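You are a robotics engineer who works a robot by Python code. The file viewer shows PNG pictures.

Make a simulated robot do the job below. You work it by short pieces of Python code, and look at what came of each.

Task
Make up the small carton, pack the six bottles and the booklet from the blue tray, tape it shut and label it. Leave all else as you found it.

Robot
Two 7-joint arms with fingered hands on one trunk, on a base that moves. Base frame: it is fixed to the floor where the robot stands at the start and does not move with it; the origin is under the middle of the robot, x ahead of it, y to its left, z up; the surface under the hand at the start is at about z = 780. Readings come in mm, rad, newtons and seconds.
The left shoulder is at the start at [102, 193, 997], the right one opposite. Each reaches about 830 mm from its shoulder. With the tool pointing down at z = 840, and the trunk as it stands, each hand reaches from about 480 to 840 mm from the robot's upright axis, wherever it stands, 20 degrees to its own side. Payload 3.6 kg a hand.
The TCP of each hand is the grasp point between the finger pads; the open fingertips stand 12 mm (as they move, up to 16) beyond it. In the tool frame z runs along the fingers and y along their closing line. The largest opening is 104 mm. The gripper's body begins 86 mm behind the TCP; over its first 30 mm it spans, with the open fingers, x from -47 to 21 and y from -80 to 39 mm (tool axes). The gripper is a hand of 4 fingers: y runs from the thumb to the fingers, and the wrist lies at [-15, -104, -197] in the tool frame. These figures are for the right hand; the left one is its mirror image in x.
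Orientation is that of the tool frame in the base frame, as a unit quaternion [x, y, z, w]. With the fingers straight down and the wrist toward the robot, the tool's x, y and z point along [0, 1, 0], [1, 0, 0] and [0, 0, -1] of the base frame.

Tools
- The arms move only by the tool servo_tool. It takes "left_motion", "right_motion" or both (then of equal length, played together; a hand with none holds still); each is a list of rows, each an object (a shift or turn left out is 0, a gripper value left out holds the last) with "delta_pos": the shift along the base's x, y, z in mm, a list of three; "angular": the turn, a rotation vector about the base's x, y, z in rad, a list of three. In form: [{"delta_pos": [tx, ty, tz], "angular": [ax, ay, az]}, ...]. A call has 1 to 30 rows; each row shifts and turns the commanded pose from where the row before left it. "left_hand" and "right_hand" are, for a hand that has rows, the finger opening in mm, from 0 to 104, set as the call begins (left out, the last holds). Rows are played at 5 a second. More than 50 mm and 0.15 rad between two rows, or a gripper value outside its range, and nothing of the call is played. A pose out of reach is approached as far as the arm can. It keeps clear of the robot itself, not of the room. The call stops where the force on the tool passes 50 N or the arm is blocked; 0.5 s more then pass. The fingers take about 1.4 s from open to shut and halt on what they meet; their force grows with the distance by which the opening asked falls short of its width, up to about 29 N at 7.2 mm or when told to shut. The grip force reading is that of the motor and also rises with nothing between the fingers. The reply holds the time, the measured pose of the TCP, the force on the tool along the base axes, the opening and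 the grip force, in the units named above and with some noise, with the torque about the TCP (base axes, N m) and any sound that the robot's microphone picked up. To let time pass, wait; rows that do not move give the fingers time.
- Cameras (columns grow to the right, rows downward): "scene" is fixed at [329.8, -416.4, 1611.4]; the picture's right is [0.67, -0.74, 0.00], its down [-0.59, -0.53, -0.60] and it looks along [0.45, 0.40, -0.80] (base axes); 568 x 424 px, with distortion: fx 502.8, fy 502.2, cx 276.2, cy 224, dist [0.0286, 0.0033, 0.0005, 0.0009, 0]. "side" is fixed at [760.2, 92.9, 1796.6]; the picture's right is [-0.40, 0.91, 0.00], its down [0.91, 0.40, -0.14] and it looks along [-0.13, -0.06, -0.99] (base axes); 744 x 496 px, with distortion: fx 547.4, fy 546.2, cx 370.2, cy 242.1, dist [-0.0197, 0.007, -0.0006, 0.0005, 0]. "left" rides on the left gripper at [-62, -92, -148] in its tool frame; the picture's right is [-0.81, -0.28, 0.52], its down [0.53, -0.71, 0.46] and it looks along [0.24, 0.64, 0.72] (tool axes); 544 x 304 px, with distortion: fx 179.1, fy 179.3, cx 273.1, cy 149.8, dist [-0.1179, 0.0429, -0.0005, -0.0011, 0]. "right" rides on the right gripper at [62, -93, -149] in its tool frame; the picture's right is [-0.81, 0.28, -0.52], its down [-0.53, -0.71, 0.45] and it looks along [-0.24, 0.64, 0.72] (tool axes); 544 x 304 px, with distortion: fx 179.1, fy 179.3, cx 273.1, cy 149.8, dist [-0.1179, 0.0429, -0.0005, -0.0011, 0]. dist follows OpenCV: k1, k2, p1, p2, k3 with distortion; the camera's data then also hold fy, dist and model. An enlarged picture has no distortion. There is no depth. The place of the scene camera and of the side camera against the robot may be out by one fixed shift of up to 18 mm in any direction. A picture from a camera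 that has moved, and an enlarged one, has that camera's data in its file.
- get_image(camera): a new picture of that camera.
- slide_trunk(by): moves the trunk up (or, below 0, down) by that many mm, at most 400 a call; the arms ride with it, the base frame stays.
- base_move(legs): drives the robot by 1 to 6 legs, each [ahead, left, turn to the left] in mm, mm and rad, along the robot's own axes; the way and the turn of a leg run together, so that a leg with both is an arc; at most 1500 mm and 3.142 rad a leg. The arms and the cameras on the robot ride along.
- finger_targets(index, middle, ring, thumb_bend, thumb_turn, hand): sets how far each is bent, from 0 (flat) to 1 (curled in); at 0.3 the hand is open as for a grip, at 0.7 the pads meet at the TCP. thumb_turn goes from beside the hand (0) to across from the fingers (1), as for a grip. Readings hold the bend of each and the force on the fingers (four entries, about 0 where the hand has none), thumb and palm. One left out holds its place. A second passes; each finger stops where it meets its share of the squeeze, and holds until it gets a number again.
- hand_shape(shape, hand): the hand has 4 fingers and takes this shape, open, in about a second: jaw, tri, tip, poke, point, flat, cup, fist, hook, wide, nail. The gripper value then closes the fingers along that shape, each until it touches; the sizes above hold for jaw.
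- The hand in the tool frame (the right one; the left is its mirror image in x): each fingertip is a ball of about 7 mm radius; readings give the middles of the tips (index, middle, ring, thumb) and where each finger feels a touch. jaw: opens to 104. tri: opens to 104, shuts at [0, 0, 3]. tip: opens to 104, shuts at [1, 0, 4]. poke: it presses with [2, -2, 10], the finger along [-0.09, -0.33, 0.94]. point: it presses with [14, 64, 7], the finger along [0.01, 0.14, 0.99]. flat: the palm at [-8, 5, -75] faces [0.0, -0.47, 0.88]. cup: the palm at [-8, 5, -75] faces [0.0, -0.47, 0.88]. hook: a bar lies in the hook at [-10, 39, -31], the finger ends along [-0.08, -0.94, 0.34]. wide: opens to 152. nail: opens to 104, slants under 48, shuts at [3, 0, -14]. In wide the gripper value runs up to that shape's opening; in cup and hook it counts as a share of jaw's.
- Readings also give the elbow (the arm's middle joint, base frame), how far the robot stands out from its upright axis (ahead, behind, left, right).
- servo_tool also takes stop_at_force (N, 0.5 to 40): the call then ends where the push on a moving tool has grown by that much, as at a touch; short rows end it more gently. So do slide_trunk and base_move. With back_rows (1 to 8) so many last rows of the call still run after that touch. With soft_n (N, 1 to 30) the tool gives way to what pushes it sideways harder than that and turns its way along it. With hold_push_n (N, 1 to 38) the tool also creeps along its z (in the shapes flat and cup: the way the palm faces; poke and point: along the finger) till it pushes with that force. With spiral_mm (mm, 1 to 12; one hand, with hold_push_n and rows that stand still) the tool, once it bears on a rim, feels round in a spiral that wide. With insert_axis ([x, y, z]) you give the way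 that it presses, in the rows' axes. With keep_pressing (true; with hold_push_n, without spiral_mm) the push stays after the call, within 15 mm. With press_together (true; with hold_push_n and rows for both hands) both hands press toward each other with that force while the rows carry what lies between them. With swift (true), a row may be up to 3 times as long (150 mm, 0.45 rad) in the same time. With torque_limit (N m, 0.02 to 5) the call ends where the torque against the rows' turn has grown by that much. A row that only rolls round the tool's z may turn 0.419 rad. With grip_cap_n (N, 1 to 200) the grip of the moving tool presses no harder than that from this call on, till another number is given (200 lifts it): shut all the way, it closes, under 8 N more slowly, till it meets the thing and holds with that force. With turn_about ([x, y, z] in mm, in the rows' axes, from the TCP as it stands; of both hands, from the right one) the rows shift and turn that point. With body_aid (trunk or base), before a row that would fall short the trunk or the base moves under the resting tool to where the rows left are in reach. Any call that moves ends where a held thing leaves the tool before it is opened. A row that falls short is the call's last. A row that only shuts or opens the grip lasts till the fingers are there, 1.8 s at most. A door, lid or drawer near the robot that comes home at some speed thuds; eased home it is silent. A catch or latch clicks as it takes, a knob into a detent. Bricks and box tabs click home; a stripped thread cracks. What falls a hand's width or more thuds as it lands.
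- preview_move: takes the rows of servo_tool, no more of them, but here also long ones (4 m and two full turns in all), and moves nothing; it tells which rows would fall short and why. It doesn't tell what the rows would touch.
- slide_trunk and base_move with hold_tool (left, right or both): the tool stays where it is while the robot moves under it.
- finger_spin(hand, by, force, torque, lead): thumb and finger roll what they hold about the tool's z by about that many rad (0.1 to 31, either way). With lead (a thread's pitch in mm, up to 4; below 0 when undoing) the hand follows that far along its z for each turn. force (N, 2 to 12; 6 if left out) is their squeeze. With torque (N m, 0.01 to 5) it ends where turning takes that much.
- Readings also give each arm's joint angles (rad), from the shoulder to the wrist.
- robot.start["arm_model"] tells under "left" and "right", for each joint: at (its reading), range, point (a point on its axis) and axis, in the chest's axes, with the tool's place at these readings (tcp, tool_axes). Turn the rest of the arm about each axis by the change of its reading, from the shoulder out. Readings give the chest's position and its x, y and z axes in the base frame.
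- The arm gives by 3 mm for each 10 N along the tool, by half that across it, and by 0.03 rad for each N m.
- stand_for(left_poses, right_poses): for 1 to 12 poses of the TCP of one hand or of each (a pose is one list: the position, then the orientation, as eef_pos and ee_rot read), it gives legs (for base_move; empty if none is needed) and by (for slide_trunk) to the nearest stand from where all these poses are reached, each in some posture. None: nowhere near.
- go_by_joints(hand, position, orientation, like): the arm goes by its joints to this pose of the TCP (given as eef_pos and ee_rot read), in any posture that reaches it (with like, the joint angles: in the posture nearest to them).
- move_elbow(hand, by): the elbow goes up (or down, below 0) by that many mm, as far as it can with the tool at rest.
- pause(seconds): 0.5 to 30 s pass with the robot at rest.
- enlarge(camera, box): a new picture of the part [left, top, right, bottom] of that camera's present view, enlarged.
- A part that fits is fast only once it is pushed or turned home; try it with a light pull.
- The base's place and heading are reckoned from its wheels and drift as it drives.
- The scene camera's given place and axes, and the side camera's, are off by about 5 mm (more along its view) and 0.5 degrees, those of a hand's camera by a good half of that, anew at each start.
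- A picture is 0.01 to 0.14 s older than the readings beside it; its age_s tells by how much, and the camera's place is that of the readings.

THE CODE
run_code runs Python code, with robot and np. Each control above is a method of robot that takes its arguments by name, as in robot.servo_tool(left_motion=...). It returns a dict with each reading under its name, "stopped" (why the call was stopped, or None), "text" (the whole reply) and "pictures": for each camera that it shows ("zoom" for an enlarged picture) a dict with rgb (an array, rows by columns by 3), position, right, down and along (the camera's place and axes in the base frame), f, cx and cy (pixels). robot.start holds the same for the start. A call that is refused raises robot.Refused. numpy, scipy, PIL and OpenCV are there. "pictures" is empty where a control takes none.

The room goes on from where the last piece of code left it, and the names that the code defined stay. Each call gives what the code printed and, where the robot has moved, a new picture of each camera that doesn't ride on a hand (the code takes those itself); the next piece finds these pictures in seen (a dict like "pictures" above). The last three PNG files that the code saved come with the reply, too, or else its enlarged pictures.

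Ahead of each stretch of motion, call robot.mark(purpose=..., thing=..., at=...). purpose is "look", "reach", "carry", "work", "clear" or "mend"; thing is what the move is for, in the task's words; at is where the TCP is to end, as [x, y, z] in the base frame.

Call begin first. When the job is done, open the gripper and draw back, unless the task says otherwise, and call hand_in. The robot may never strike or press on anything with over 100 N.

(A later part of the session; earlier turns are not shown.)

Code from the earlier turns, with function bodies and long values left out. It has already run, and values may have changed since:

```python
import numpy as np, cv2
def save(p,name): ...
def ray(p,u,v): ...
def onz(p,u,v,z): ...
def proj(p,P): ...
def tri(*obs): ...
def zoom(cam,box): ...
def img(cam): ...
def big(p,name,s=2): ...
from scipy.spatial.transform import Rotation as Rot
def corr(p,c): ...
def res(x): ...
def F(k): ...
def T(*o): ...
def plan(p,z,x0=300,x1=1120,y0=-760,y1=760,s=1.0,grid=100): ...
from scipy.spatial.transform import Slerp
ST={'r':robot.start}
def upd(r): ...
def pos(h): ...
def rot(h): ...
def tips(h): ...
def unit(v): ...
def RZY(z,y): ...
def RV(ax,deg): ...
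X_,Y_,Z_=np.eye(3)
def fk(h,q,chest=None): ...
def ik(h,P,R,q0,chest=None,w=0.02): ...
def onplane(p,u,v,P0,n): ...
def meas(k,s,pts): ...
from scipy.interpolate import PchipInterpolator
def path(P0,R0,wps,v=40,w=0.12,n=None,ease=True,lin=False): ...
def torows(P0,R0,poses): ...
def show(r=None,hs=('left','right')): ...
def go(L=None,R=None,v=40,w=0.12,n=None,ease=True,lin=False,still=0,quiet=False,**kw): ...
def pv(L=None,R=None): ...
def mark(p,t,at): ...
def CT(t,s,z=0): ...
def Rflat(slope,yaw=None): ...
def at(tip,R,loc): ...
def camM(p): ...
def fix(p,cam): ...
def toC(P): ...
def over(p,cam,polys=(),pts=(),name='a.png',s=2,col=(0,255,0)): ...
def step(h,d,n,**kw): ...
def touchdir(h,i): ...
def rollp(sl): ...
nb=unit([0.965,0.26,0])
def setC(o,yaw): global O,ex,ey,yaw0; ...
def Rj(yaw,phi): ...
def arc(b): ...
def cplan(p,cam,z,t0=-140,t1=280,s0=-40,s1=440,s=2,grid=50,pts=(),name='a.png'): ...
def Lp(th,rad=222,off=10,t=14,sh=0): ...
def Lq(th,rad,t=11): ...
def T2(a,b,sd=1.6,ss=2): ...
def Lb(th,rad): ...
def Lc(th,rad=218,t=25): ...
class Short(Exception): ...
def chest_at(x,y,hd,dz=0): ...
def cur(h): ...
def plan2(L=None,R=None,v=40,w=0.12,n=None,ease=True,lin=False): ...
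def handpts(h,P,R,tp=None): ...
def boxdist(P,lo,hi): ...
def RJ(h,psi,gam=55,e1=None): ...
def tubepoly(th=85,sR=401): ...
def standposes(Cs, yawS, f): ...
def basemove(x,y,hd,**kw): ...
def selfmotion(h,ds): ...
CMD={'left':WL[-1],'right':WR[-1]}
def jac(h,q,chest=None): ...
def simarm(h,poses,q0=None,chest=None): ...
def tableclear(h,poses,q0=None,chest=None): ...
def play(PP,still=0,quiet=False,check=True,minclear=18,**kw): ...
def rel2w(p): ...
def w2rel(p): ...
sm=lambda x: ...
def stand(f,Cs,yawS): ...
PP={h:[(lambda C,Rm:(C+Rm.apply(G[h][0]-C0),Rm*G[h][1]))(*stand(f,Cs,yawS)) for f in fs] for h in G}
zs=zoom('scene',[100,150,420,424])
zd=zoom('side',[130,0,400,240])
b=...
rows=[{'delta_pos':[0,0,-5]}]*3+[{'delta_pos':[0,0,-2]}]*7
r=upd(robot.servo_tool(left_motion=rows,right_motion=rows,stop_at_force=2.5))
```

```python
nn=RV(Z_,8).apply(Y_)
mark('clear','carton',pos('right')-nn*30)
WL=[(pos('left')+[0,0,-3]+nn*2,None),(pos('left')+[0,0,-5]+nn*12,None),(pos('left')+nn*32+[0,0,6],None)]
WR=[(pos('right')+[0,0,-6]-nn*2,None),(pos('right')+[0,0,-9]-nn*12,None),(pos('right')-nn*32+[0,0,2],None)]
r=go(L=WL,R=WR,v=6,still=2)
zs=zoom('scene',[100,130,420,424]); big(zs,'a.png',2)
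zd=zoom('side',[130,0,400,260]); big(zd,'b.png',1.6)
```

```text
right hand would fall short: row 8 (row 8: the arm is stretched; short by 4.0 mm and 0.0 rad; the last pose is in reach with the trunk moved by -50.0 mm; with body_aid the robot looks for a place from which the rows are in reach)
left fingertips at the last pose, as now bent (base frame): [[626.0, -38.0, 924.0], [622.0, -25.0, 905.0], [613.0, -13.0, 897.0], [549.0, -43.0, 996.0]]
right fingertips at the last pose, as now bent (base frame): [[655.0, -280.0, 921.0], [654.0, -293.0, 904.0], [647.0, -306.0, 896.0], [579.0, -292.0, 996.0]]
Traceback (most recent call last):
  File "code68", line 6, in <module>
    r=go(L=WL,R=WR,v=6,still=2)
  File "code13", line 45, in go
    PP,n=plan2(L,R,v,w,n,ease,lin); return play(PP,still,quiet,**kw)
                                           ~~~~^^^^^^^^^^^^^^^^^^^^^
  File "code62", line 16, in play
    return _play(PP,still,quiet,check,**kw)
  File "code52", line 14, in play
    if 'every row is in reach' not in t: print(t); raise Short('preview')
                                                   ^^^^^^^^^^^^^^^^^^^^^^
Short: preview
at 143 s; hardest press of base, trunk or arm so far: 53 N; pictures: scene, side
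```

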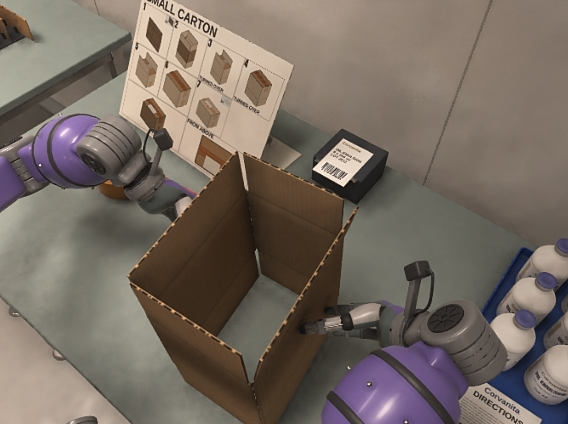

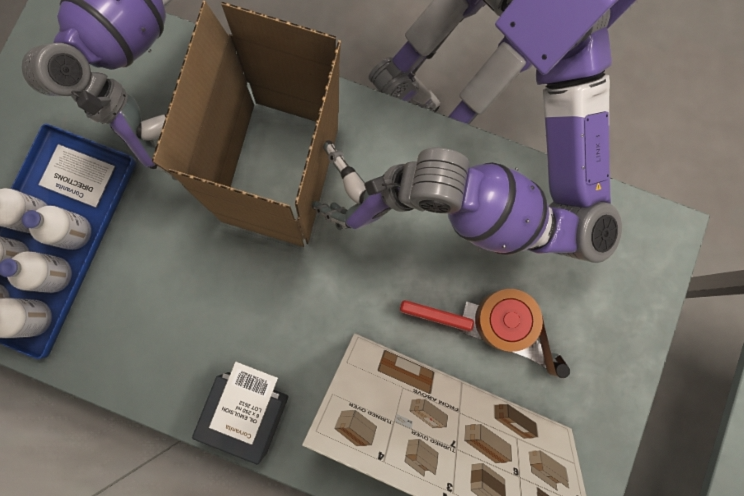

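```python
tt=RV(Z_,8).apply(X_)
WR=[(pos('right')+[0,0,-6]-nn*2,None),(pos('right')+[0,0,-9]-nn*11-tt*2,None),(pos('right')-nn*30-tt*25+[0,0,2],None)]
r=go(L=WL,R=WR,v=7,still=2)
zs=zoom('scene',[100,130,420,424]); big(zs,'a.png',2)
zd=zoom('side',[130,0,400,260]); big(zd,'b.png',1.6)
```

```text
t 147.4 stopped: None
l pos [591.  -34.8 955.2] F [0.4 0.2 0.1] T [-0.01, -0.03, -0.01] gap 103.5 grip 0.1 ff [0.1, 0.0, 0.0, 0.1, 0.1, 0.0]
r pos [ 596.  -292.7  953.4] F [-0.3 -0.3 -0.5] T [0.01, 0.01, 0.01] gap 96.0 grip 0.0 ff [0.0, 0.1, 0.0, 0.0, 0.0, 0.0]
   left_mean force [0.21, -0.17, 0.14]
   right_mean force [-0.45, 0.18, 0.05]
   left off by [ 2.4 -3.3  0.8] 0.9 deg
   right off by [ 0.6  5.1 -1.9] 0.9 deg
at 148 s; hardest press of base, trunk or arm so far: 53 N; pictures: scene, side, a.png, b.png
```

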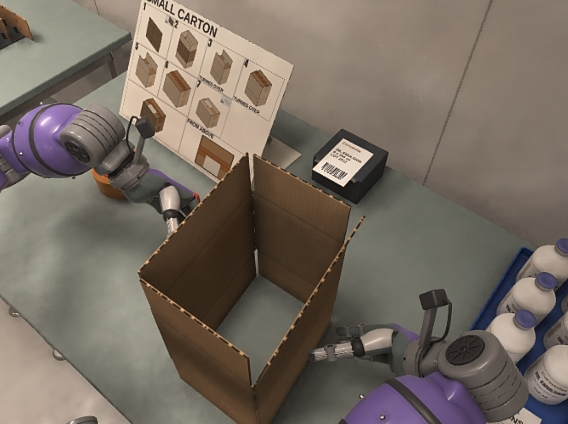

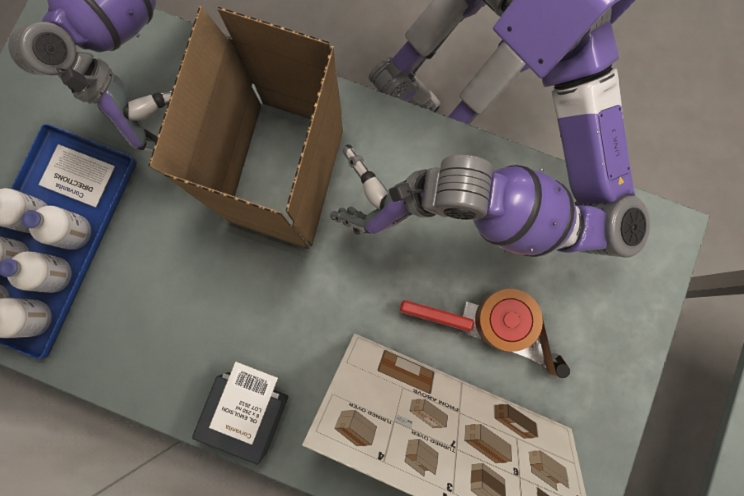

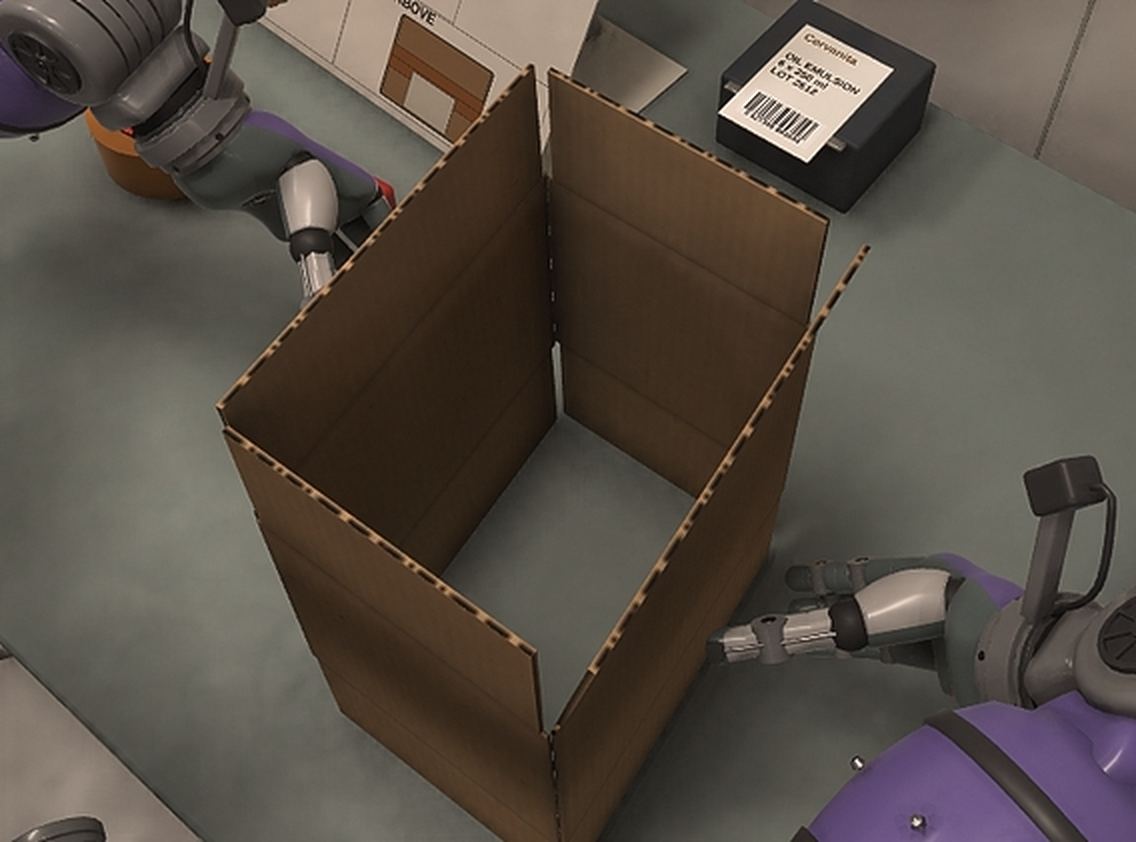

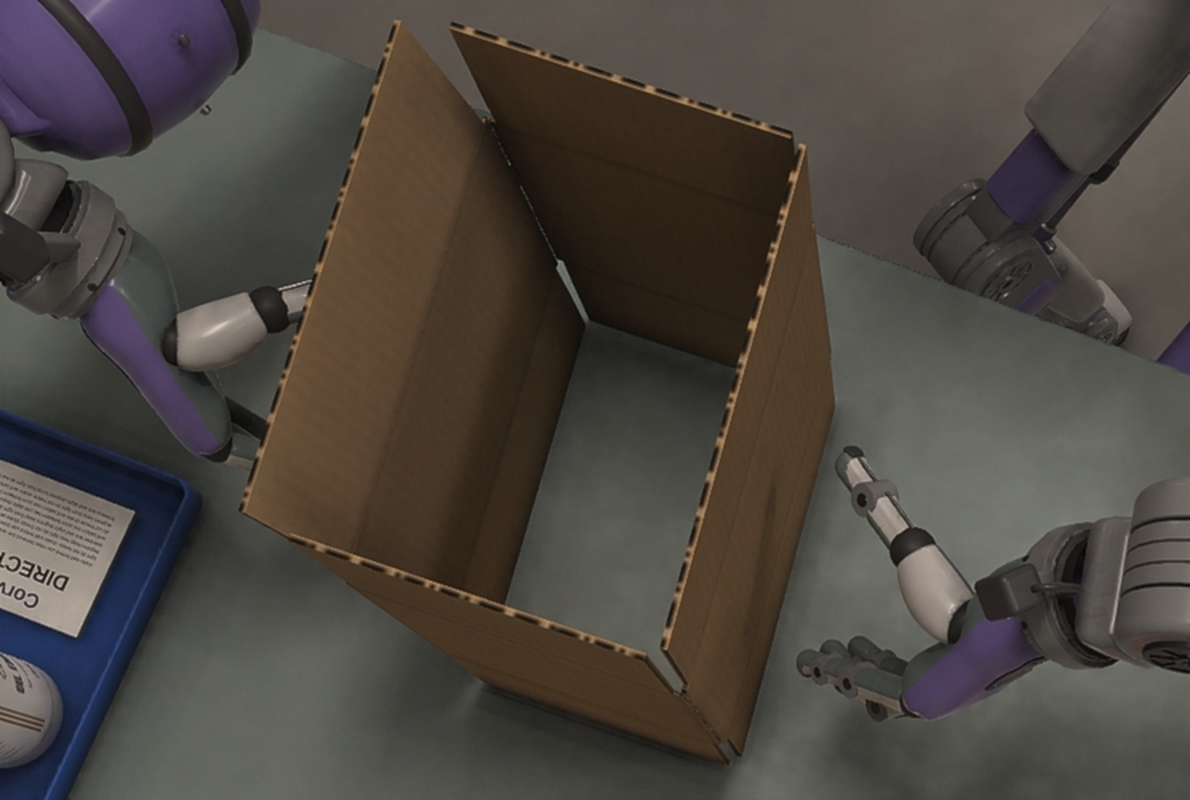

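```python
s_=fix(zs,'scene'); d_=fix(zd,'side')
K={}
for n_,a,b in[('longL near',(803,146),(219,408)),('longL far',(665,649),(531,66)),('longR far',(242,511),(867,245)),('shortN R',(452,25),(535,651)),('shortN L',(792,133),(226,429)),('shortF R',(289,538),(828,221)),('shortF L',(646,654),(551,69)),('crease NR',(487,117),(549,733)),('crease FL',(683,692),(547,177))]:
    K[n_],e=T2(a,b); print(n_,K[n_],e)
print('bottom FL long',T2((741,754),(555,417)),'bottom FL short',T2((729,762),(566,413)))
print('thumb L',T2((850,459),(318,300))[0],tips('left')[3])
over(zd,'side',[],list(tips('left'))+list(tips('right')),'b.png',1.6); over(zs,'scene',[],list(tips('left'))+list(tips('right')),'a.png',2)
```

```text
longL near [ 455.5  -98.3 1105.6] [0.6, 0.6]
longL far [ 679.4  -59.  1106.5] [0.7, 0.7]
longR far [ 697.8 -245.1 1106.2] [0.8, 0.8]
shortN R [ 466.  -263.1 1102.9] [1.5, 1.5]
shortN L [ 451.4 -106.1 1103. ] [1.1, 1.1]
shortF R [ 699.7 -223.2 1103.2] [0.5, 0.5]
shortF L [ 684.9  -66.1 1105. ] [1.4, 1.4]
crease NR [ 466.8 -267.1 1023.5] [0.4, 0.4]
crease FL [ 684.1  -61.4 1022.1] [0.6, 0.6]
bottom FL long (array([680.1, -61.2, 782.2]), [0.4, 0.4]) bottom FL short (array([687.2, -65.3, 783.2]), [0.1, 0.1])
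thumb L [ 550.2  -34.8 1024.4] [549.6 -43.5 996. ]
at 148 s; hardest press of base, trunk or arm so far: 53 N; pictures: b.png, a.png
```

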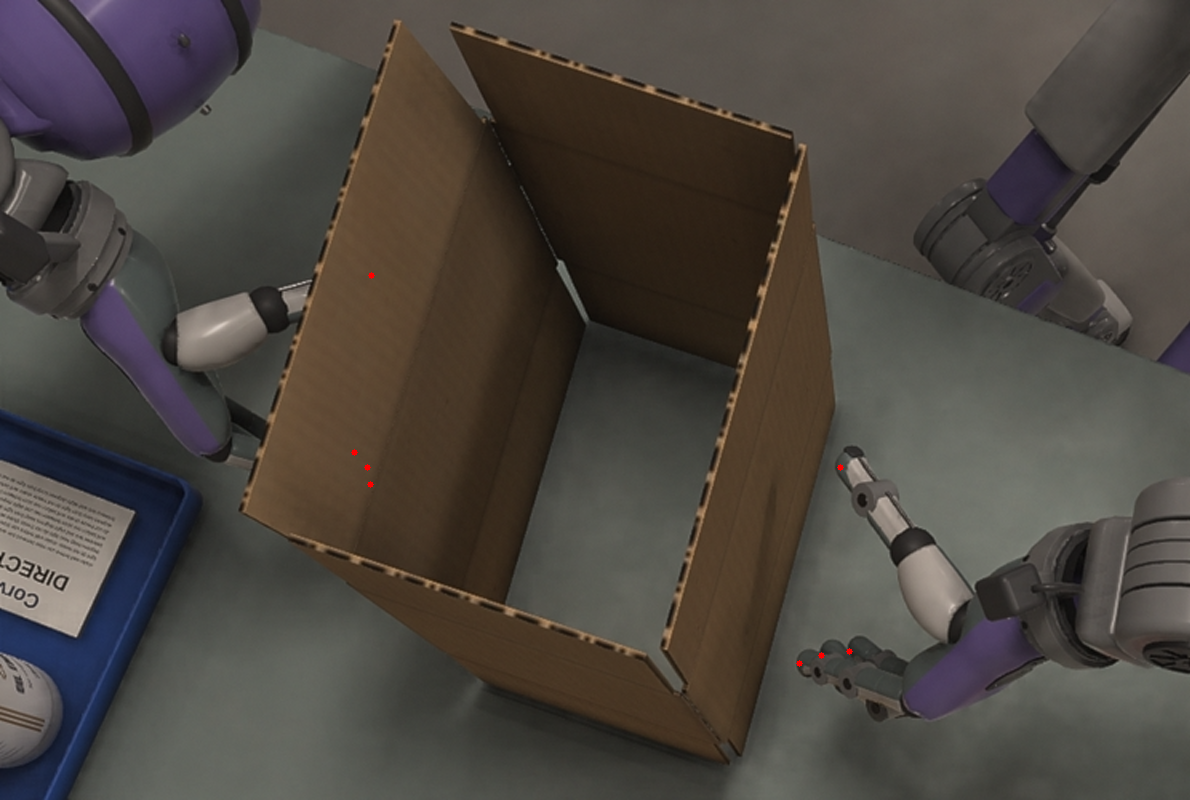

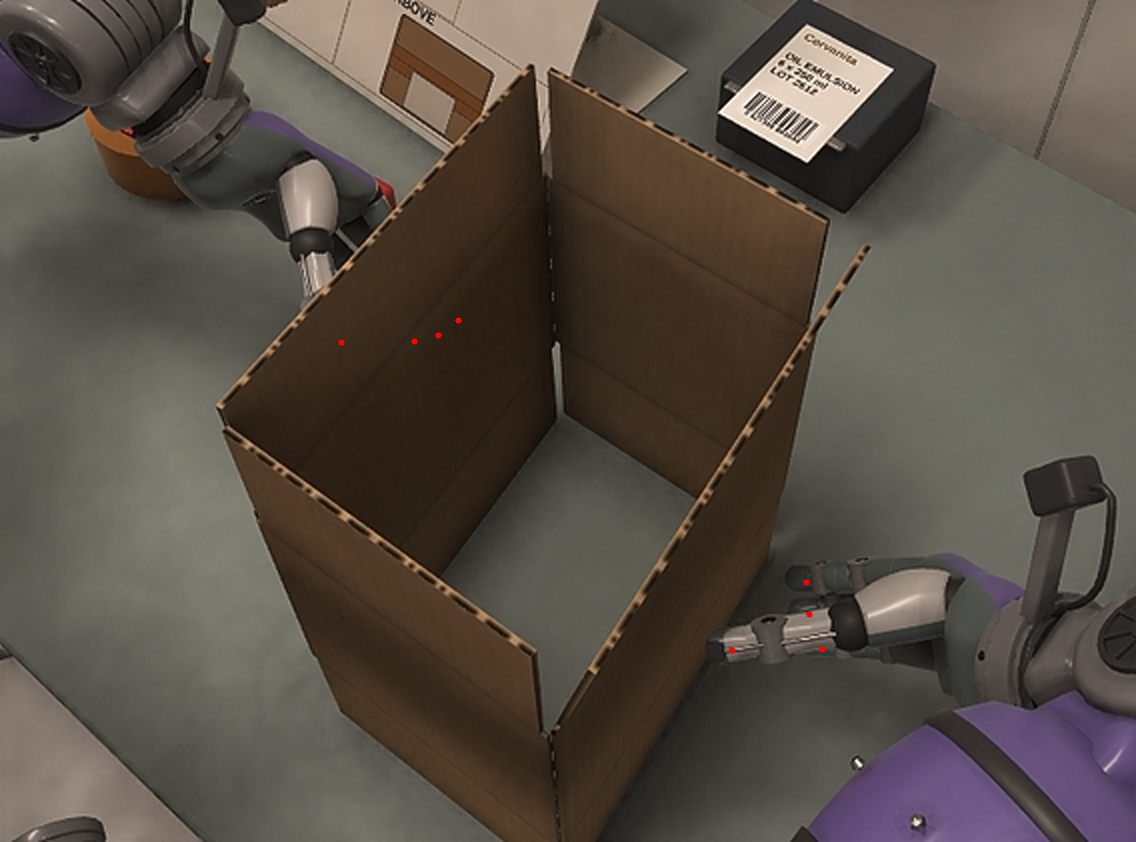

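```python
def setB(c,yaw,top):
    global BC,tau,nb,BY,TOP
    BC=np.array([c[0],c[1],top],float); BY=yaw; TOP=top; tau=RV(Z_,yaw).apply(X_); nb=np.cross(Z_,tau)
def B(a,b,z=0): return BC+a*tau+b*nb+z*Z_
def toB(P): d=np.array(P)-BC; return np.array([d@tau,d@nb,d[2]])
setB((575.5,-164.6),9.9,1021)
TH={'left':np.array([0.7,-59,2.]),'right':np.array([0.5,-59,2.])}
def Rb(yaw,phi,roll=0): return RV(tau,roll)*Rj(BY+yaw,phi)
def chest_tr(x,y,hd,tr):
    # trunk height tr over the start: measured at 0 and 80
    tilt=38.1-4.0*tr/80; R1=RV(Z_,hd).as_matrix()
    return R1@np.array([86-17*tr/80,0,1008+75*tr/80])+[x,y,0], R1@RV(Y_,tilt).as_matrix()
def fold(sg,al,r=62,off=9,H=118.5):
    a=np.radians(al); return sg*(H-r*np.sin(a)+off*np.cos(a)), r*np.cos(a)+off*np.sin(a)
def gunpose(a,z,al,gam=16):
    c,s_=np.cos(np.radians(al)),np.sin(np.radians(al)); h=c*tau+s_*Z_; u=-s_*tau+c*Z_
    R=RV(h,0)*RZY(-nb,-u); R=Rot.from_rotvec(-h*np.radians(41-gam))*R
    if (R.apply([0,-143,-166])@u)/219>np.sin(np.radians(gam))+0.05: R=Rot.from_rotvec(h*np.radians(41-gam))*RZY(-nb,-u)
    return at(B(a,0,z)+200*h+36*u,R,np.array([10,30,-40.]))
for base in[(122,88,-15,160),(130,70,-18,120)]:
    ch=chest_tr(*base); print(base)
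    q=np.array(ST['r']['right_joint angles'])
    for nm,p in[('pre',at(B(-140,-22,66),Rb(0,25),TH['right'])),('short',at(B(-62,-22,5),Rb(0,0),TH['right'])),('l2',at(B(55,-112,66),Rb(85,0),TH['right'])),('hold',at(B(65,-45,15),Rb(88,0),TH['right']))]:
        q,e,a,pts=ik('right',*p,q,ch); print('  R',nm,np.round(q,2).tolist(),round(e,1),round(a,1),pts[3],pts[5])
    q=np.array(ST['r']['left_joint angles'])
    for nm,p in[('pre',at(B(142,45,66),Rb(0,0),TH['left'])),('short',at(B(72,45,5),Rb(0,0),TH['left'])),('l1',(B(-30,100,66),Rb(-90,25))),('l1e',(B(-30,35,15),Rb(-90,25))),('gA',gunpose(-131,-45,72)),('gM',gunpose(0,19,60)),('gB',gunpose(131,-45,42))]:
        q,e,a,pts=ik('left',*p,q,ch); print('  L',nm,np.round(q,2).tolist(),round(e,1),round(a,1),pts[3],pts[5])
```

```text
(122, 88, -15, 160)
  R pre [1.85, 1.46, -0.85, 2.5, 1.26, -1.01, 0.75] 0.0 0.0 [ 116.1 -428.5 1153.2] [ 320.6 -247.2 1248.5]
  R short [1.95, 0.96, -1.13, 2.05, 1.27, -1.37, 0.63] 0.0 0.0 [ 270.  -400.2 1131. ] [ 476.  -220.  1225.2]
  R l2 [2.17, 0.41, -1.07, 0.75, 1.91, -1.92, -1.37] 0.1 0.0 [ 398.3 -288.5 1183.3] [ 668.  -309.4 1286.3]
  R hold [2.08, 0.43, -1.19, 1.03, 2.0, -1.72, -1.26] 0.0 0.0 [ 396.5 -294.6 1153.2] [ 668.8 -240.7 1235.2]
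  L pre [2.22, 0.01, -1.25, 0.93, 0.83, -1.71, 1.2] 0.0 0.0 [ 530.9  152.7 1194.7] [ 660.3  -89.5 1286.1]
  L short [2.18, 0.11, -1.44, 1.33, 0.96, -1.76, 1.55] 0.0 0.0 [ 541.1  179.6 1178.5] [ 591.5 -101.6 1225.2]
  L l1 [1.9, 0.73, -1.08, 2.22, 1.3, -0.92, 0.39] 0.0 0.0 [ 526.8  374.7 1113.3] [ 512.8  106.6 1221.6]
  L l1e [1.82, 0.54, -1.18, 2.07, 1.09, -0.87, 0.41] 0.0 0.0 [ 538.8  317.7 1081.7] [ 524.1   42.6 1170.6]
  L gA [1.22, -0.19, -0.78, 2.32, 0.22, -1.38, 2.19] 0.0 0.0 [422.  126.2 929.4] [ 386.     4.6 1189.6]
  L gM [1.52, -0.04, -0.4, 1.87, 0.74, -1.24, 2.11] 0.0 0.0 [ 499.3  161.9 1001.5] [ 559.3   34.8 1254.5]
  L gB [1.65, -0.0, -0.18, 1.06, 1.14, -1.07, 1.64] 0.0 0.0 [ 520.6  174.6 1037.8] [ 752.7   68.6 1174.4]
(130, 70, -18, 120)
  R pre [1.65, 1.03, -0.32, 2.48, 1.29, -1.5, 0.73] 0.0 0.0 [ 217.5 -436.9 1055.7] [ 320.6 -247.2 1248.5]
  R short [1.86, 0.74, -0.82, 2.05, 1.21, -1.66, 0.62] 0.0 0.0 [ 313.8 -396.4 1062.9] [ 476.  -220.  1225.2]
  R l2 [2.23, 0.3, -0.95, 0.76, 1.84, -1.99, -1.27] 0.0 0.0 [ 409.2 -297.4 1157.2] [ 668.  -309.4 1286.3]
  R hold [2.15, 0.34, -1.11, 1.04, 1.98, -1.77, -1.16] 0.0 0.0 [ 408.1 -305.1 1127.4] [ 668.8 -240.7 1235.2]
  L pre [2.32, 0.17, -1.26, 1.12, 0.93, -1.82, 1.26] 0.0 0.0 [ 561.2  159.6 1176.9] [ 660.4  -89.5 1286.1]
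  L short [2.34, 0.25, -1.49, 1.49, 1.11, -1.8, 1.63] 0.0 0.0 [ 565.6  182.7 1177.3] [ 591.5 -101.6 1225.2]
  L l1 [2.05, 0.86, -1.04, 2.3, 1.43, -0.95, 0.45] 0.0 0.0 [ 542.9  370.3 1106.2] [ 512.9  106.6 1221.6]
  L l1e [1.95, 0.67, -1.15, 2.19, 1.16, -0.92, 0.51] 0.0 0.0 [ 563.1  313.1 1075.3] [ 524.1   42.6 1170.6]
  L gA [1.44, -0.14, -0.73, 2.42, 0.28, -1.56, 2.34] 0.0 0.0 [482.1  93.5 931.5] [ 386.     4.6 1189.6]
  L gM [1.63, 0.01, -0.32, 1.96, 0.77, -1.38, 2.2] 0.0 0.0 [534.7 135.9 984.4] [ 559.3   34.8 1254.5]
  L gB [1.66, 0.08, -0.12, 1.26, 1.09, -1.19, 1.8] 0.0 0.0 [545.5 158.9 993.6] [ 752.7   68.6 1174.4]
at 148 s; hardest press of base, trunk or arm so far: 53 N; pictures: none, as the robot has not moved
```

```python
def bdist(P,lo,hi):
    c=toB(P); d=np.maximum(np.maximum(np.array(lo)-c,c-np.array(hi)),0); return np.linalg.norm(d)
def clearB(h,poses,lo=(-122,-104,-241),hi=(122,84,86),tp=None):
    return [min(round(bdist(p,lo,hi)-r) for p,r in handpts(h,P,R,tp)) for P,R in poses]
mark('reach','carton flaps',at(B(-142,-22,100),Rb(0,14),TH['right'])[0])
WL=[(B(20,150,10),Rb(0,-30,-48)),(B(90,125,115),Rb(0,-10,-22)),at(B(146,45,105),Rb(0,0),TH['left'])]
WR=[(B(-20,-160,10),Rb(0,-25,45)),(B(-70,-125,120),Rb(0,0,20)),at(B(-144,-22,105),Rb(0,12),TH['right'])]
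PP,n=plan2(WL,WR); print(n,clearB('left',PP['left']),clearB('right',PP['right']))
print((rot('left')*WL[0][1].inv()).magnitude()*57.3,(rot('right')*WR[0][1].inv()).magnitude()*57.3)
for h in PP:
    m,o=tableclear(h,PP[h]); print(h,round(m),np.round(o[-1][0],2).tolist(),o[-1][1][3],max(x[2] for x in o))
rows={h:torows(*cur(h),p) for h,p in PP.items()}
print(robot.preview_move(left_motion=rows['left'],right_motion=rows['right'])['text'])
```

```text
16 [31, 34, 36, 36, 34, 31, 33, 33, 31, 29, 34, 41, 27, 19, 17, 23] [19, 26, 29, 30, 29, 27, 26, 26, 23, 19, 24, 29, 24, 23, 22, 21]
35.04231632123488 39.45521931681352
left 122 [2.52, 0.41, -1.3, 1.14, 1.03, -1.89, 1.15] [ 561.3  141.  1182.6] 0.2382183679514017
right 215 [2.28, 0.65, -0.79, 2.08, 1.44, -1.67, 0.77] [ 259.8 -439.7 1123.9] 0.1184855701992362
every row is in reach
left fingertips at the last pose, as now bent (base frame): [[827.0, -81.0, 1125.0], [825.0, -64.0, 1124.0], [823.0, -47.0, 1128.0], [711.0, -95.0, 1126.0]]
right fingertips at the last pose, as now bent (base frame): [[549.0, -186.0, 1150.0], [553.0, -202.0, 1150.0], [556.0, -219.0, 1154.0], [436.0, -212.0, 1128.0]]
at 149 s; hardest press of base, trunk or arm so far: 53 N; pictures: scene, side
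```

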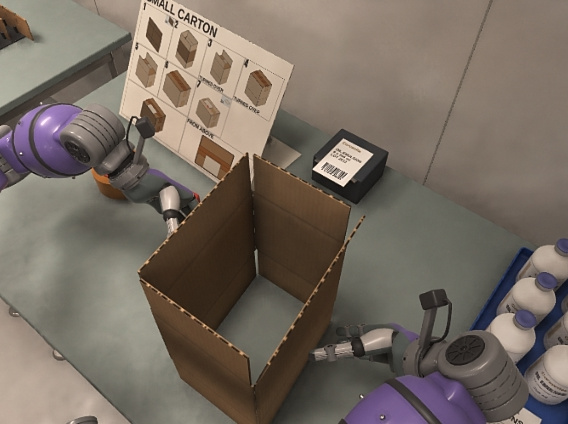

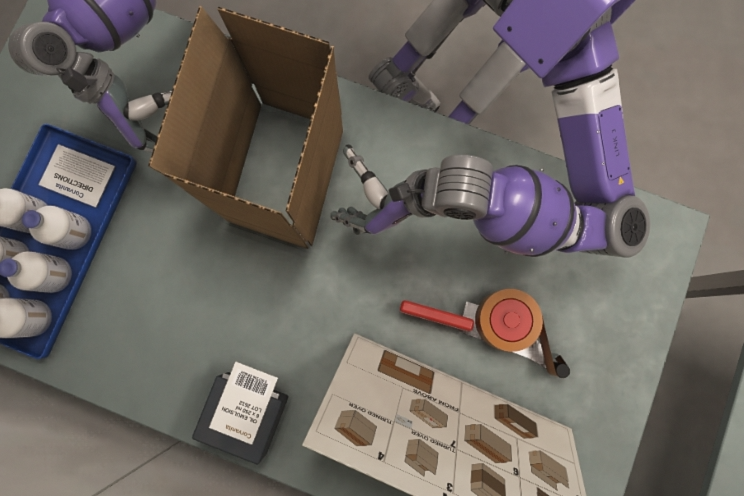

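```python
def sl(h,R1,f): return Slerp([0,1],Rot.concatenate([cur(h)[1],R1]))(f)
WL=[(B(35,150,20),sl('left',Rb(0,0),0.25)),(B(105,120,125),sl('left',Rb(0,0),0.65)),at(B(146,45,105),Rb(0,0),TH['left'])]
WR=[(B(-20,-155,20),sl('right',Rb(0,12),0.25)),(B(-62,-115,130),sl('right',Rb(0,12),0.65)),at(B(-144,-22,105),Rb(0,12),TH['right'])]
PP,n=plan2(WL,WR); cl,cr=clearB('left',PP['left']),clearB('right',PP['right']); print(n,cl,cr); assert min(cl+cr)>12
r=play(PP,left_hand=104,right_hand=104)
r=upd(robot.slide_trunk(by=80,hold_tool='both')); print(r['stopped'],r['chest position'],r['chest axes'])
r=basemove(122,80,-16,hold_tool='both')
print(r['left_joint angles'],r['right_joint angles'],[toB(p) for p in tips('left')],[toB(p) for p in tips('right')])
def boxpoly(top=81):
    P=[]
    for z in(0,top): P.append([B(a+0.079*b,b,z) for a,b in[(-118.5,-82),(118.5,-82),(118.5,82),(-118.5,82),(-118.5,-82)]])
    return P
over(img('left'),'left',boxpoly(),[],'a.png',2); over(img('right'),'right',boxpoly(),[],'b.png',2)
```

```text
13 [36, 48, 53, 52, 48, 46, 41, 48, 46, 37, 28, 20, 23] [18, 28, 32, 31, 25, 28, 26, 30, 30, 30, 29, 24, 21]
t 154.5 stopped: None
l pos [ 766.7  -85.5 1128.6] F [ 0.8 -0.4 -0.1] T [-0.01, 0.0, 0.0] gap 103.5 grip 0.1 ff [0.0, 0.0, 0.0, 0.0, 0.0, 0.0]
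r pos [ 492.6 -200.2 1142.4] F [-0.7  0.8 -0.4] T [-0.01, -0.01, -0.02] gap 96.0 grip 0.1 ff [0.0, 0.0, 0.0, 0.1, 0.1, 0.0]
   left off by [-3.1  0.2  0.6] 0.3 deg
None [158.8, 11.8, 1156.5] [[0.7819, -0.3772, -0.4963], [0.4345, 0.9007, 0.0001], [0.4469, -0.2157, 0.8682]]
t 158.7 stopped: None
l pos [ 766.5  -87.  1129.1] F [ 0.5  0.6 -0.6] T [0.01, -0.01, -0.02] gap 103.5 grip 0.0 ff [0.0, 0.1, 0.1, 0.0, 0.0, 0.0]
r pos [ 491.6 -201.  1142.7] F [ 0.  -0.3  0.3] T [-0.01, 0.0, 0.0] gap 96.0 grip 0.1 ff [0.1, 0.0, 0.1, 0.1, 0.0, 0.0]
base [121.1, 83.1, -0.277] [527.7, 154.7, 1247.4] [203.4, -429.9, 1156.6]
[2.412, 0.066, -1.51, 0.922, 1.157, -1.644, 1.232] [2.026, 1.154, -0.803, 2.32, 1.475, -1.459, 0.71] [array([260. ,  37.5, 105.1]), array([261.2,  54.3, 103.8]), array([261.8,  70.6, 108.4]), array([142.8,  44.4, 106.3])] [array([-31.5, -15.2, 131.3]), array([-31.1, -31.7, 130.8]), array([-30.4, -49.9, 134.9]), array([-145.7,  -20.4,  108.2])]
at 160 s; hardest press of base, trunk or arm so far: 53 N; pictures: scene, side, a.png, b.png
```

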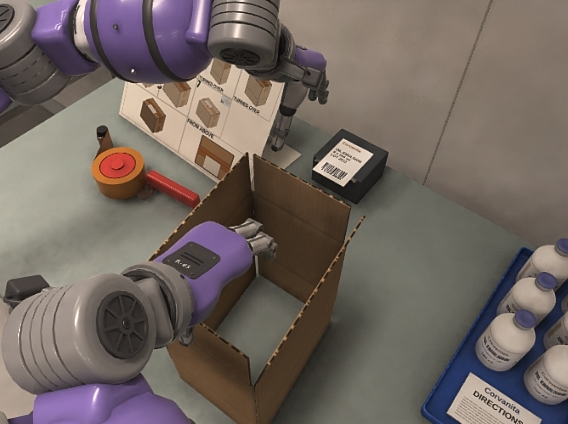

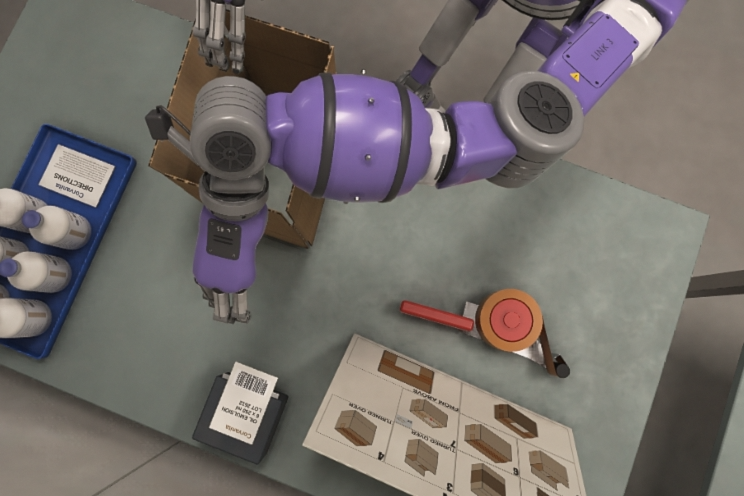

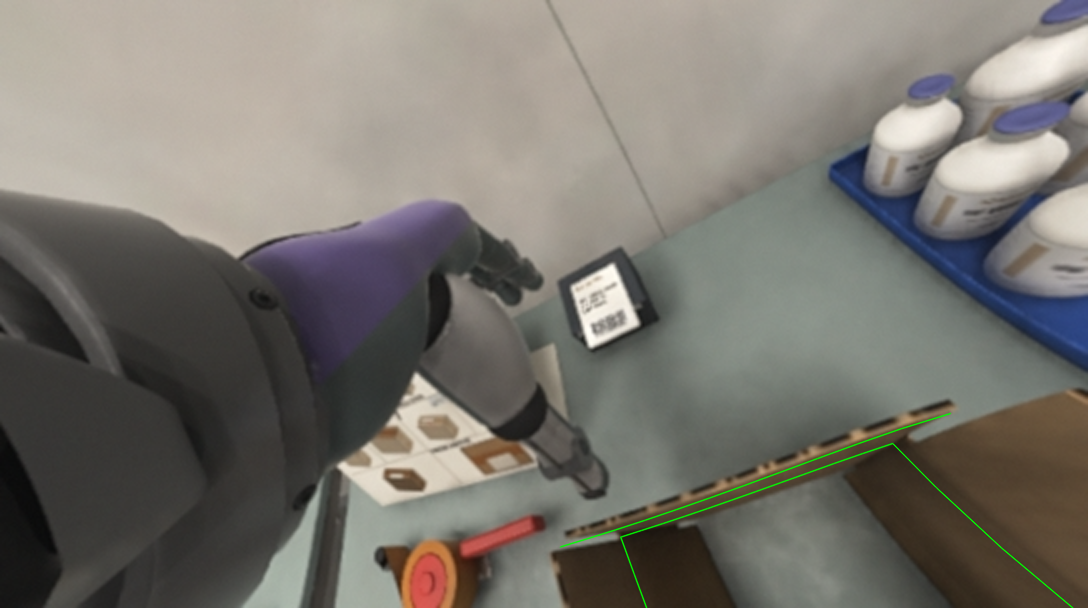

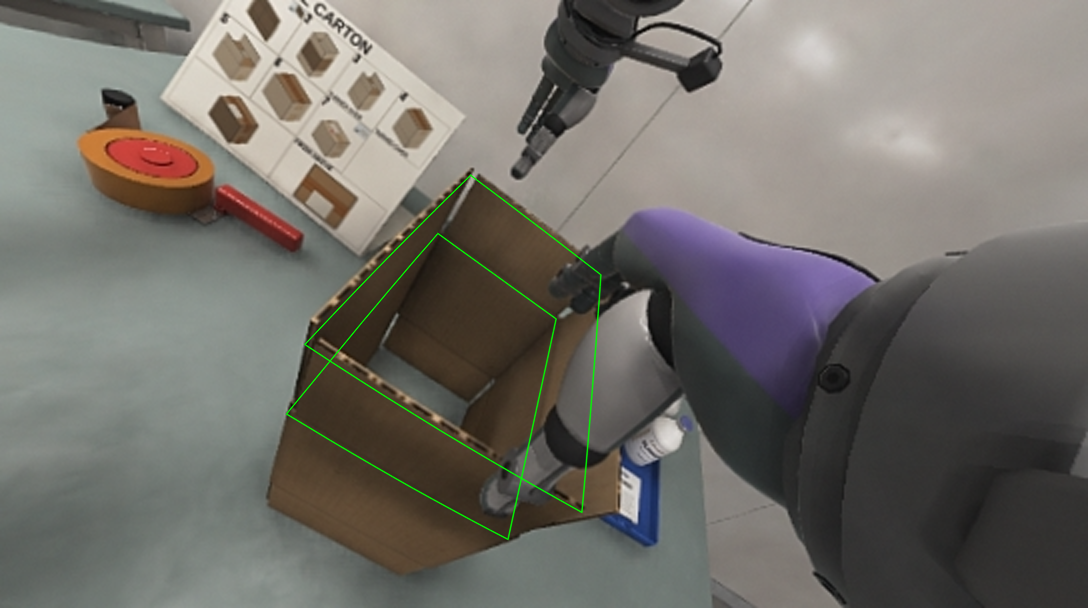

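```python
BC=BC+tau*4
TH={h:np.array(ST['r'][h+'_fingertips'][3],float) for h in('left','right')}
def fp(h,al,phi,r=62):
    if h=='left': a,z=fold(1,al,r,10.5,118.5+0.079*42); return at(B(a,42,z),Rb(0,phi,-8),TH[h])
    a,z=fold(-1,al,r,10.5,118.5+0.079*22); return at(B(a,-22,z),Rb(0,phi,0),TH[h])
def sync(WL,WR,n,ease=True):
    u=np.arange(len(WL or WR)+1,dtype=float); wt=np.ones(n)
    if ease: wt[0]=0.55; wt[-1]=0.5
    x=np.minimum(np.cumsum(wt)/wt.sum()*u[-1],u[-1]); PP={}
    for h,W in(('left',WL),('right',WR)):
        if W is None: continue
        f=PchipInterpolator(u,np.array([cur(h)[0]]+[w[0] for w in W])); g=Slerp(u,Rot.concatenate([cur(h)[1]]+[w[1] for w in W]))
        PP[h]=[(f(a),g(a)) for a in x]
    return PP
als=[-8,0,15,30,45,60]
WL=[fp('left',a,0,64) for a in als]; WR=[fp('right',a,p,64) for a,p in zip(als,[12,12,13,14,15,15])]
WL[0]=at(B(140,42,74),Rb(0,0,-6),TH['left']); WR[0]=at(B(-140,-22,74),Rb(0,12),TH['right'])
mark('work','short flaps',fp('right',95,0)[0])
r=play(sync(WL,WR,13)); print([toB(tips(h)[3]) for h in('left','right')])
big(img('right'),'b.png',1.8); big(img('left'),'a.png',1.8)
```

```text
t 163.4 stopped: None
l pos [ 700.   -98.8 1064.1] F [3.6 1.2 2.4] T [-0.01, 0.08, 0.0] gap 103.5 grip 0.1 ff [0.0, 0.0, 0.0, 0.1, 3.1, 0.1]
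r pos [ 570.9 -187.5 1081.3] F [-5.6 -2.2  6.3] T [-0.08, 0.47, 0.05] gap 94.9 grip 0.0 ff [0.0, 0.1, 0.1, 0.0, 8.7, 0.0]
   left_touch [None, None, None, [-2.6, -72.5, 4.1]]
   right_touch [None, None, None, [-1.3, -56.8, 6.3]]
   right off by [1.3 1.4 2.9] 1.0 deg
[array([66.8, 43.4, 42.9]), array([-70.7, -24.1,  45.4])]
at 164 s; hardest press of base, trunk or arm so far: 53 N; pictures: scene, side, b.png, a.png
```

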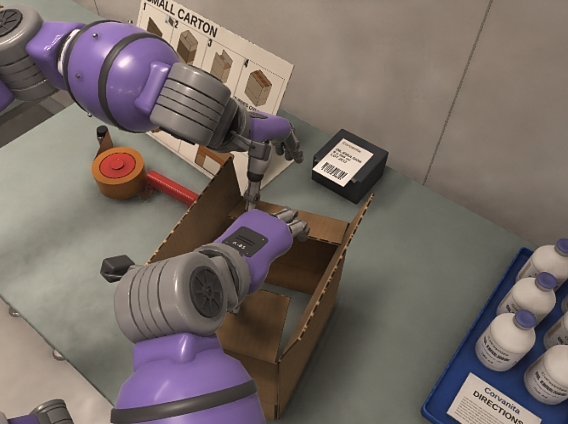

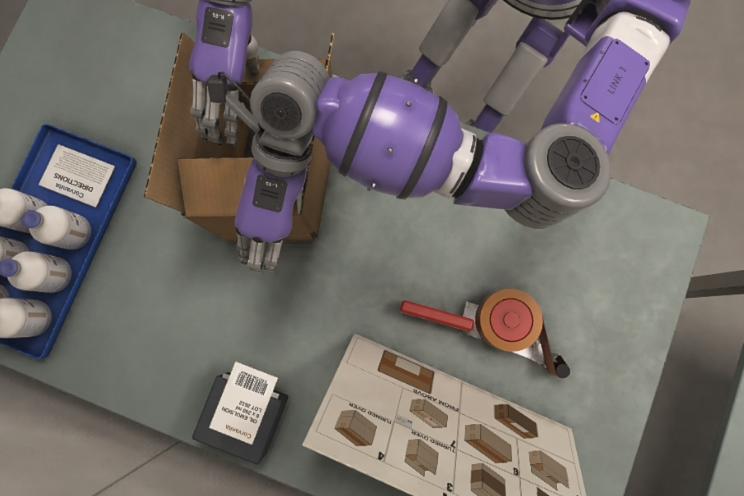

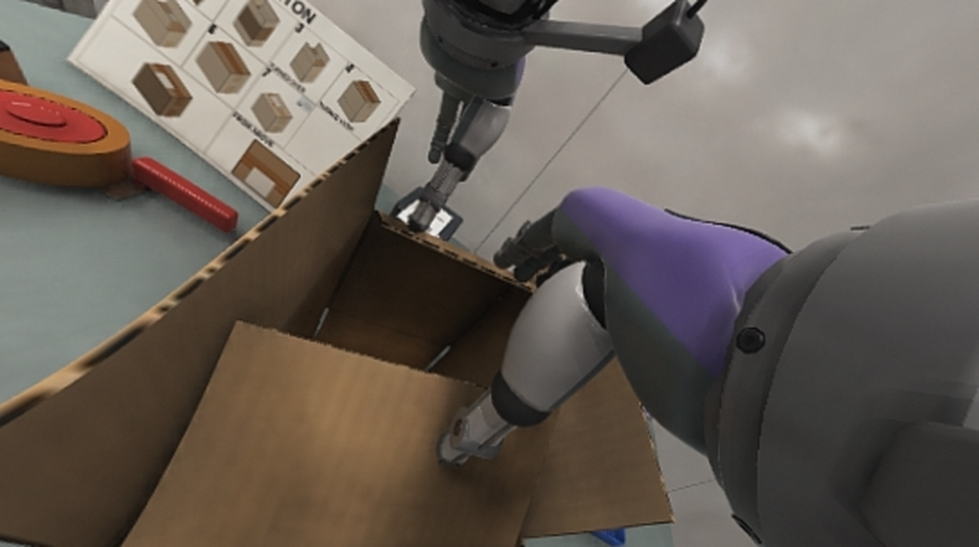

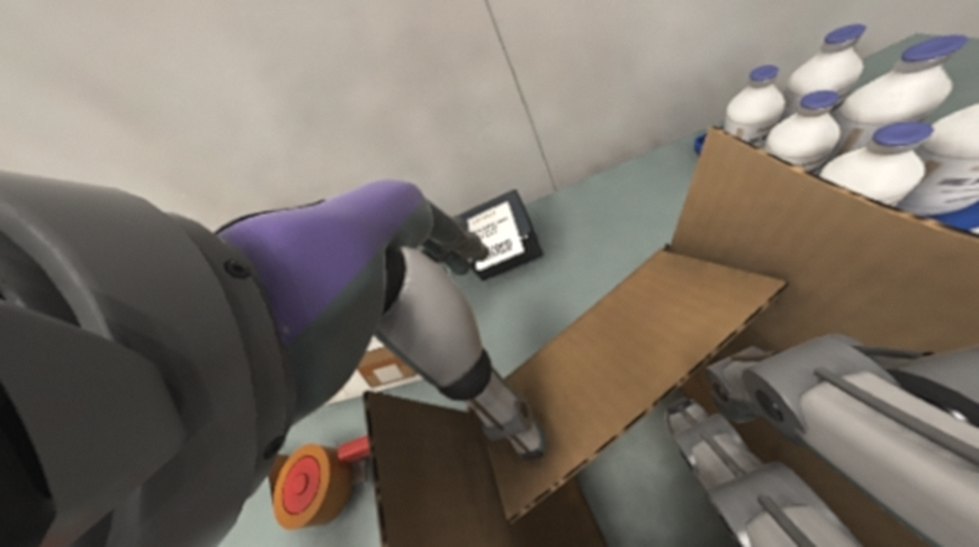

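```python
zs=zoom('scene',[120,130,420,424]); over(zs,'scene',boxpoly(),[],'a.png',2)
zd=zoom('side',[120,10,380,260]); over(zd,'side',boxpoly(),[],'b.png',1.6)
print(robot.pause(seconds=0.5)['text'].split('left_shape')[0]) if False else None
```

```text
at 167 s; hardest press of base, trunk or arm so far: 53 N; pictures: a.png, b.png
```

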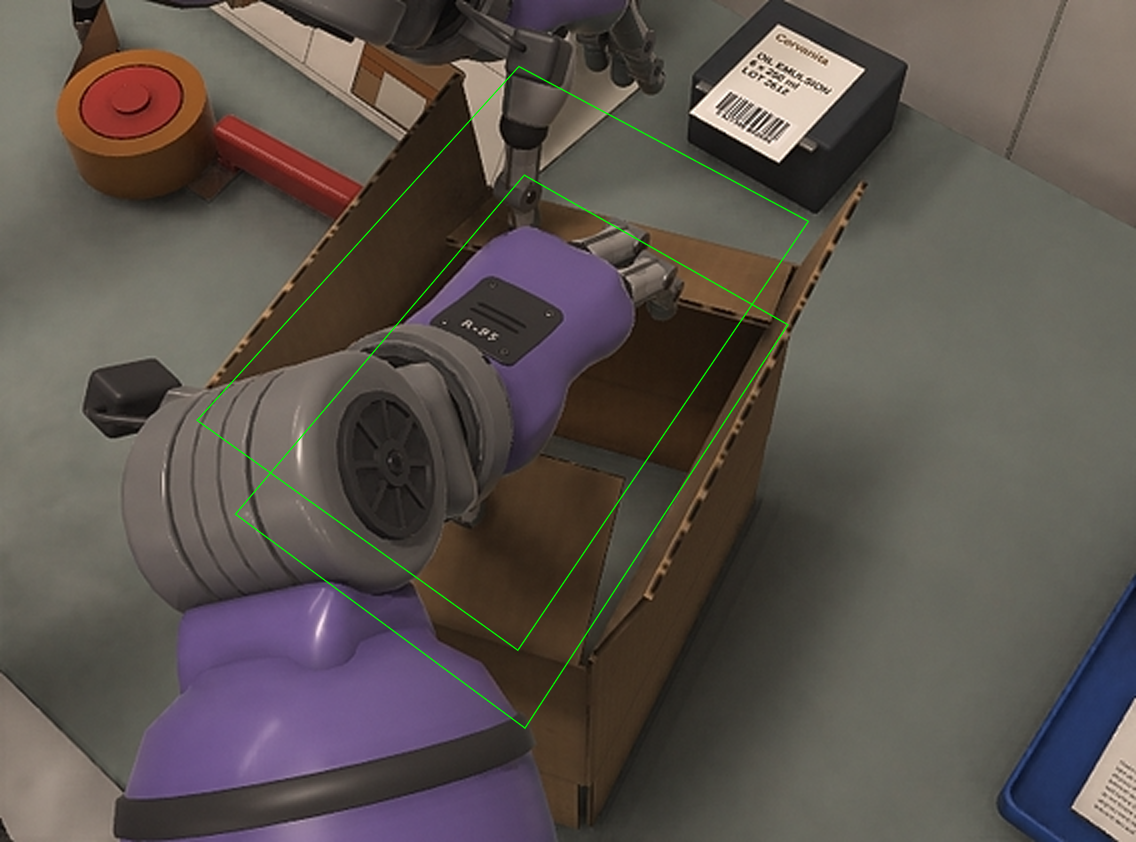

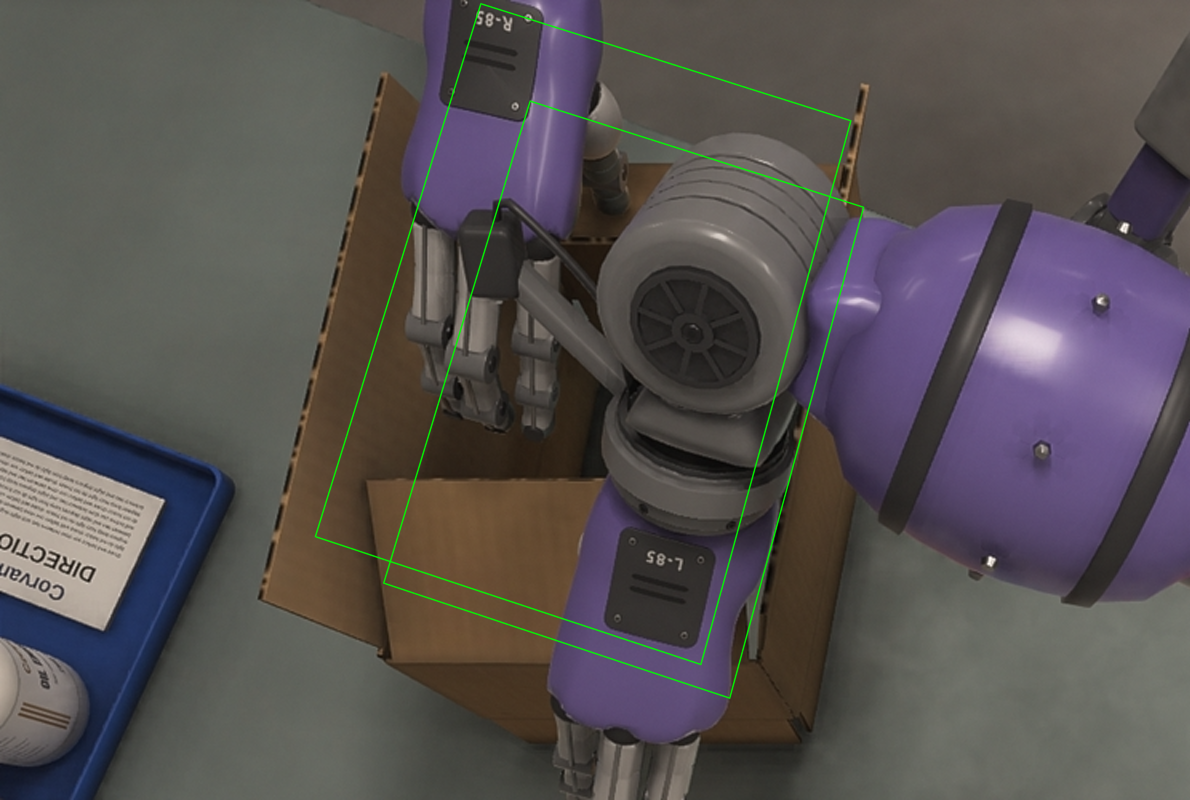

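```python
s_=fix(zs,'scene'); d_=fix(zd,'side')
FR=T2((385,659),(795,266)); print('FR',toB(FR[0]),FR[1])
print('FL',toB(onz(d_,762/1.6,661/1.6,1022)),'NR',toB(onz(s_,588/2,663/2,1022)))
print('far flap R corner',toB(T2((368,480),(770,322))[0]),'long R far top',toB(T2((262,599),(864,183))[0]),'long R near top',toB(T2((384,73),(648,597))[0]))
print('long L near top',toB(onz(d_,864/1.6,86/1.6,1104)),'long L far top',toB(onz(s_,459/2,73/2,1104)))
print('bottom FL',toB(onz(d_,811/1.6,730/1.6,781)),toB(onz(d_,800/1.6,741/1.6,783)),'bottom FR',toB(onz(d_,530/1.6,741/1.6,783)),'bottom NR',toB(onz(s_,590/2,826/2,781)))
```

```text
FR [145.2 -70.    1.8] [0.5, 0.5]
FL [105.7  92.2   1. ] NR [-88.3 -90.1   1. ]
far flap R corner [ 77.7 -84.2  44.4] long R far top [142.6 -94.3  83.6] long R near top [ -83.6 -112.    82.9]
long L near top [-127.    84.2   83. ] long L far top [103.9 102.3  83. ]
bottom FL [ 101.5   89.9 -240. ] [ 109.5   85.6 -238. ] bottom FR [ 147.4  -66.5 -238. ] bottom NR [ -84.8  -90.3 -240. ]
at 167 s; hardest press of base, trunk or arm so far: 53 N; pictures: none, as the robot has not moved
```

```python
def tp_(h,a,b,z,R): return at(B(a,b,z),R,TH[h])
WL=[tp_('left',65,48,35,Rb(0,0,-8)),tp_('left',60,50,22,Rb(0,0,-8))]
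WR=[tp_('right',-71,-29,37,Rb(0,15)),tp_('right',-65,-31,22,Rb(0,14))]
r=play(sync(WL,WR,5),still=1); print([toB(tips(h)[3]) for h in('left','right')])
zs=zoom('scene',[120,130,420,424]); over(zs,'scene',[],[],'a.png',2)
zd=zoom('side',[120,10,380,260]); over(zd,'side',[],[],'b.png',1.6)
big(img('right'),'c.png',1.8)
```

```text
t 170.7 stopped: None
l pos [ 686.6  -91.5 1047.1] F [1.8 1.9 4.8] T [-0.02, 0.21, -0.1] gap 94.2 grip 0.0 ff [0.0, 0.0, 0.0, 0.1, 4.2, 0.1]
r pos [ 576.5 -195.2 1063.1] F [-0.1  0.4 11.7] T [-0.04, 0.71, -0.07] gap 91.8 grip 0.0 ff [0.0, 0.1, 0.0, 0.0, 10.9, 0.0]
   left_touch [None, None, None, [6.2, -57.7, 9.4]]
   right_touch [None, None, None, [5.1, -61.4, 8.3]]
   left off by [-1.2  2.9  2.1] 0.4 deg
   right off by [0.1 1.6 4.8] 0.6 deg
[array([66.3, 52. , 23.2]), array([-61.9, -27.9,  27.8])]
at 173 s; hardest press of base, trunk or arm so far: 53 N; pictures: scene, side, a.png, b.png, c.png
```

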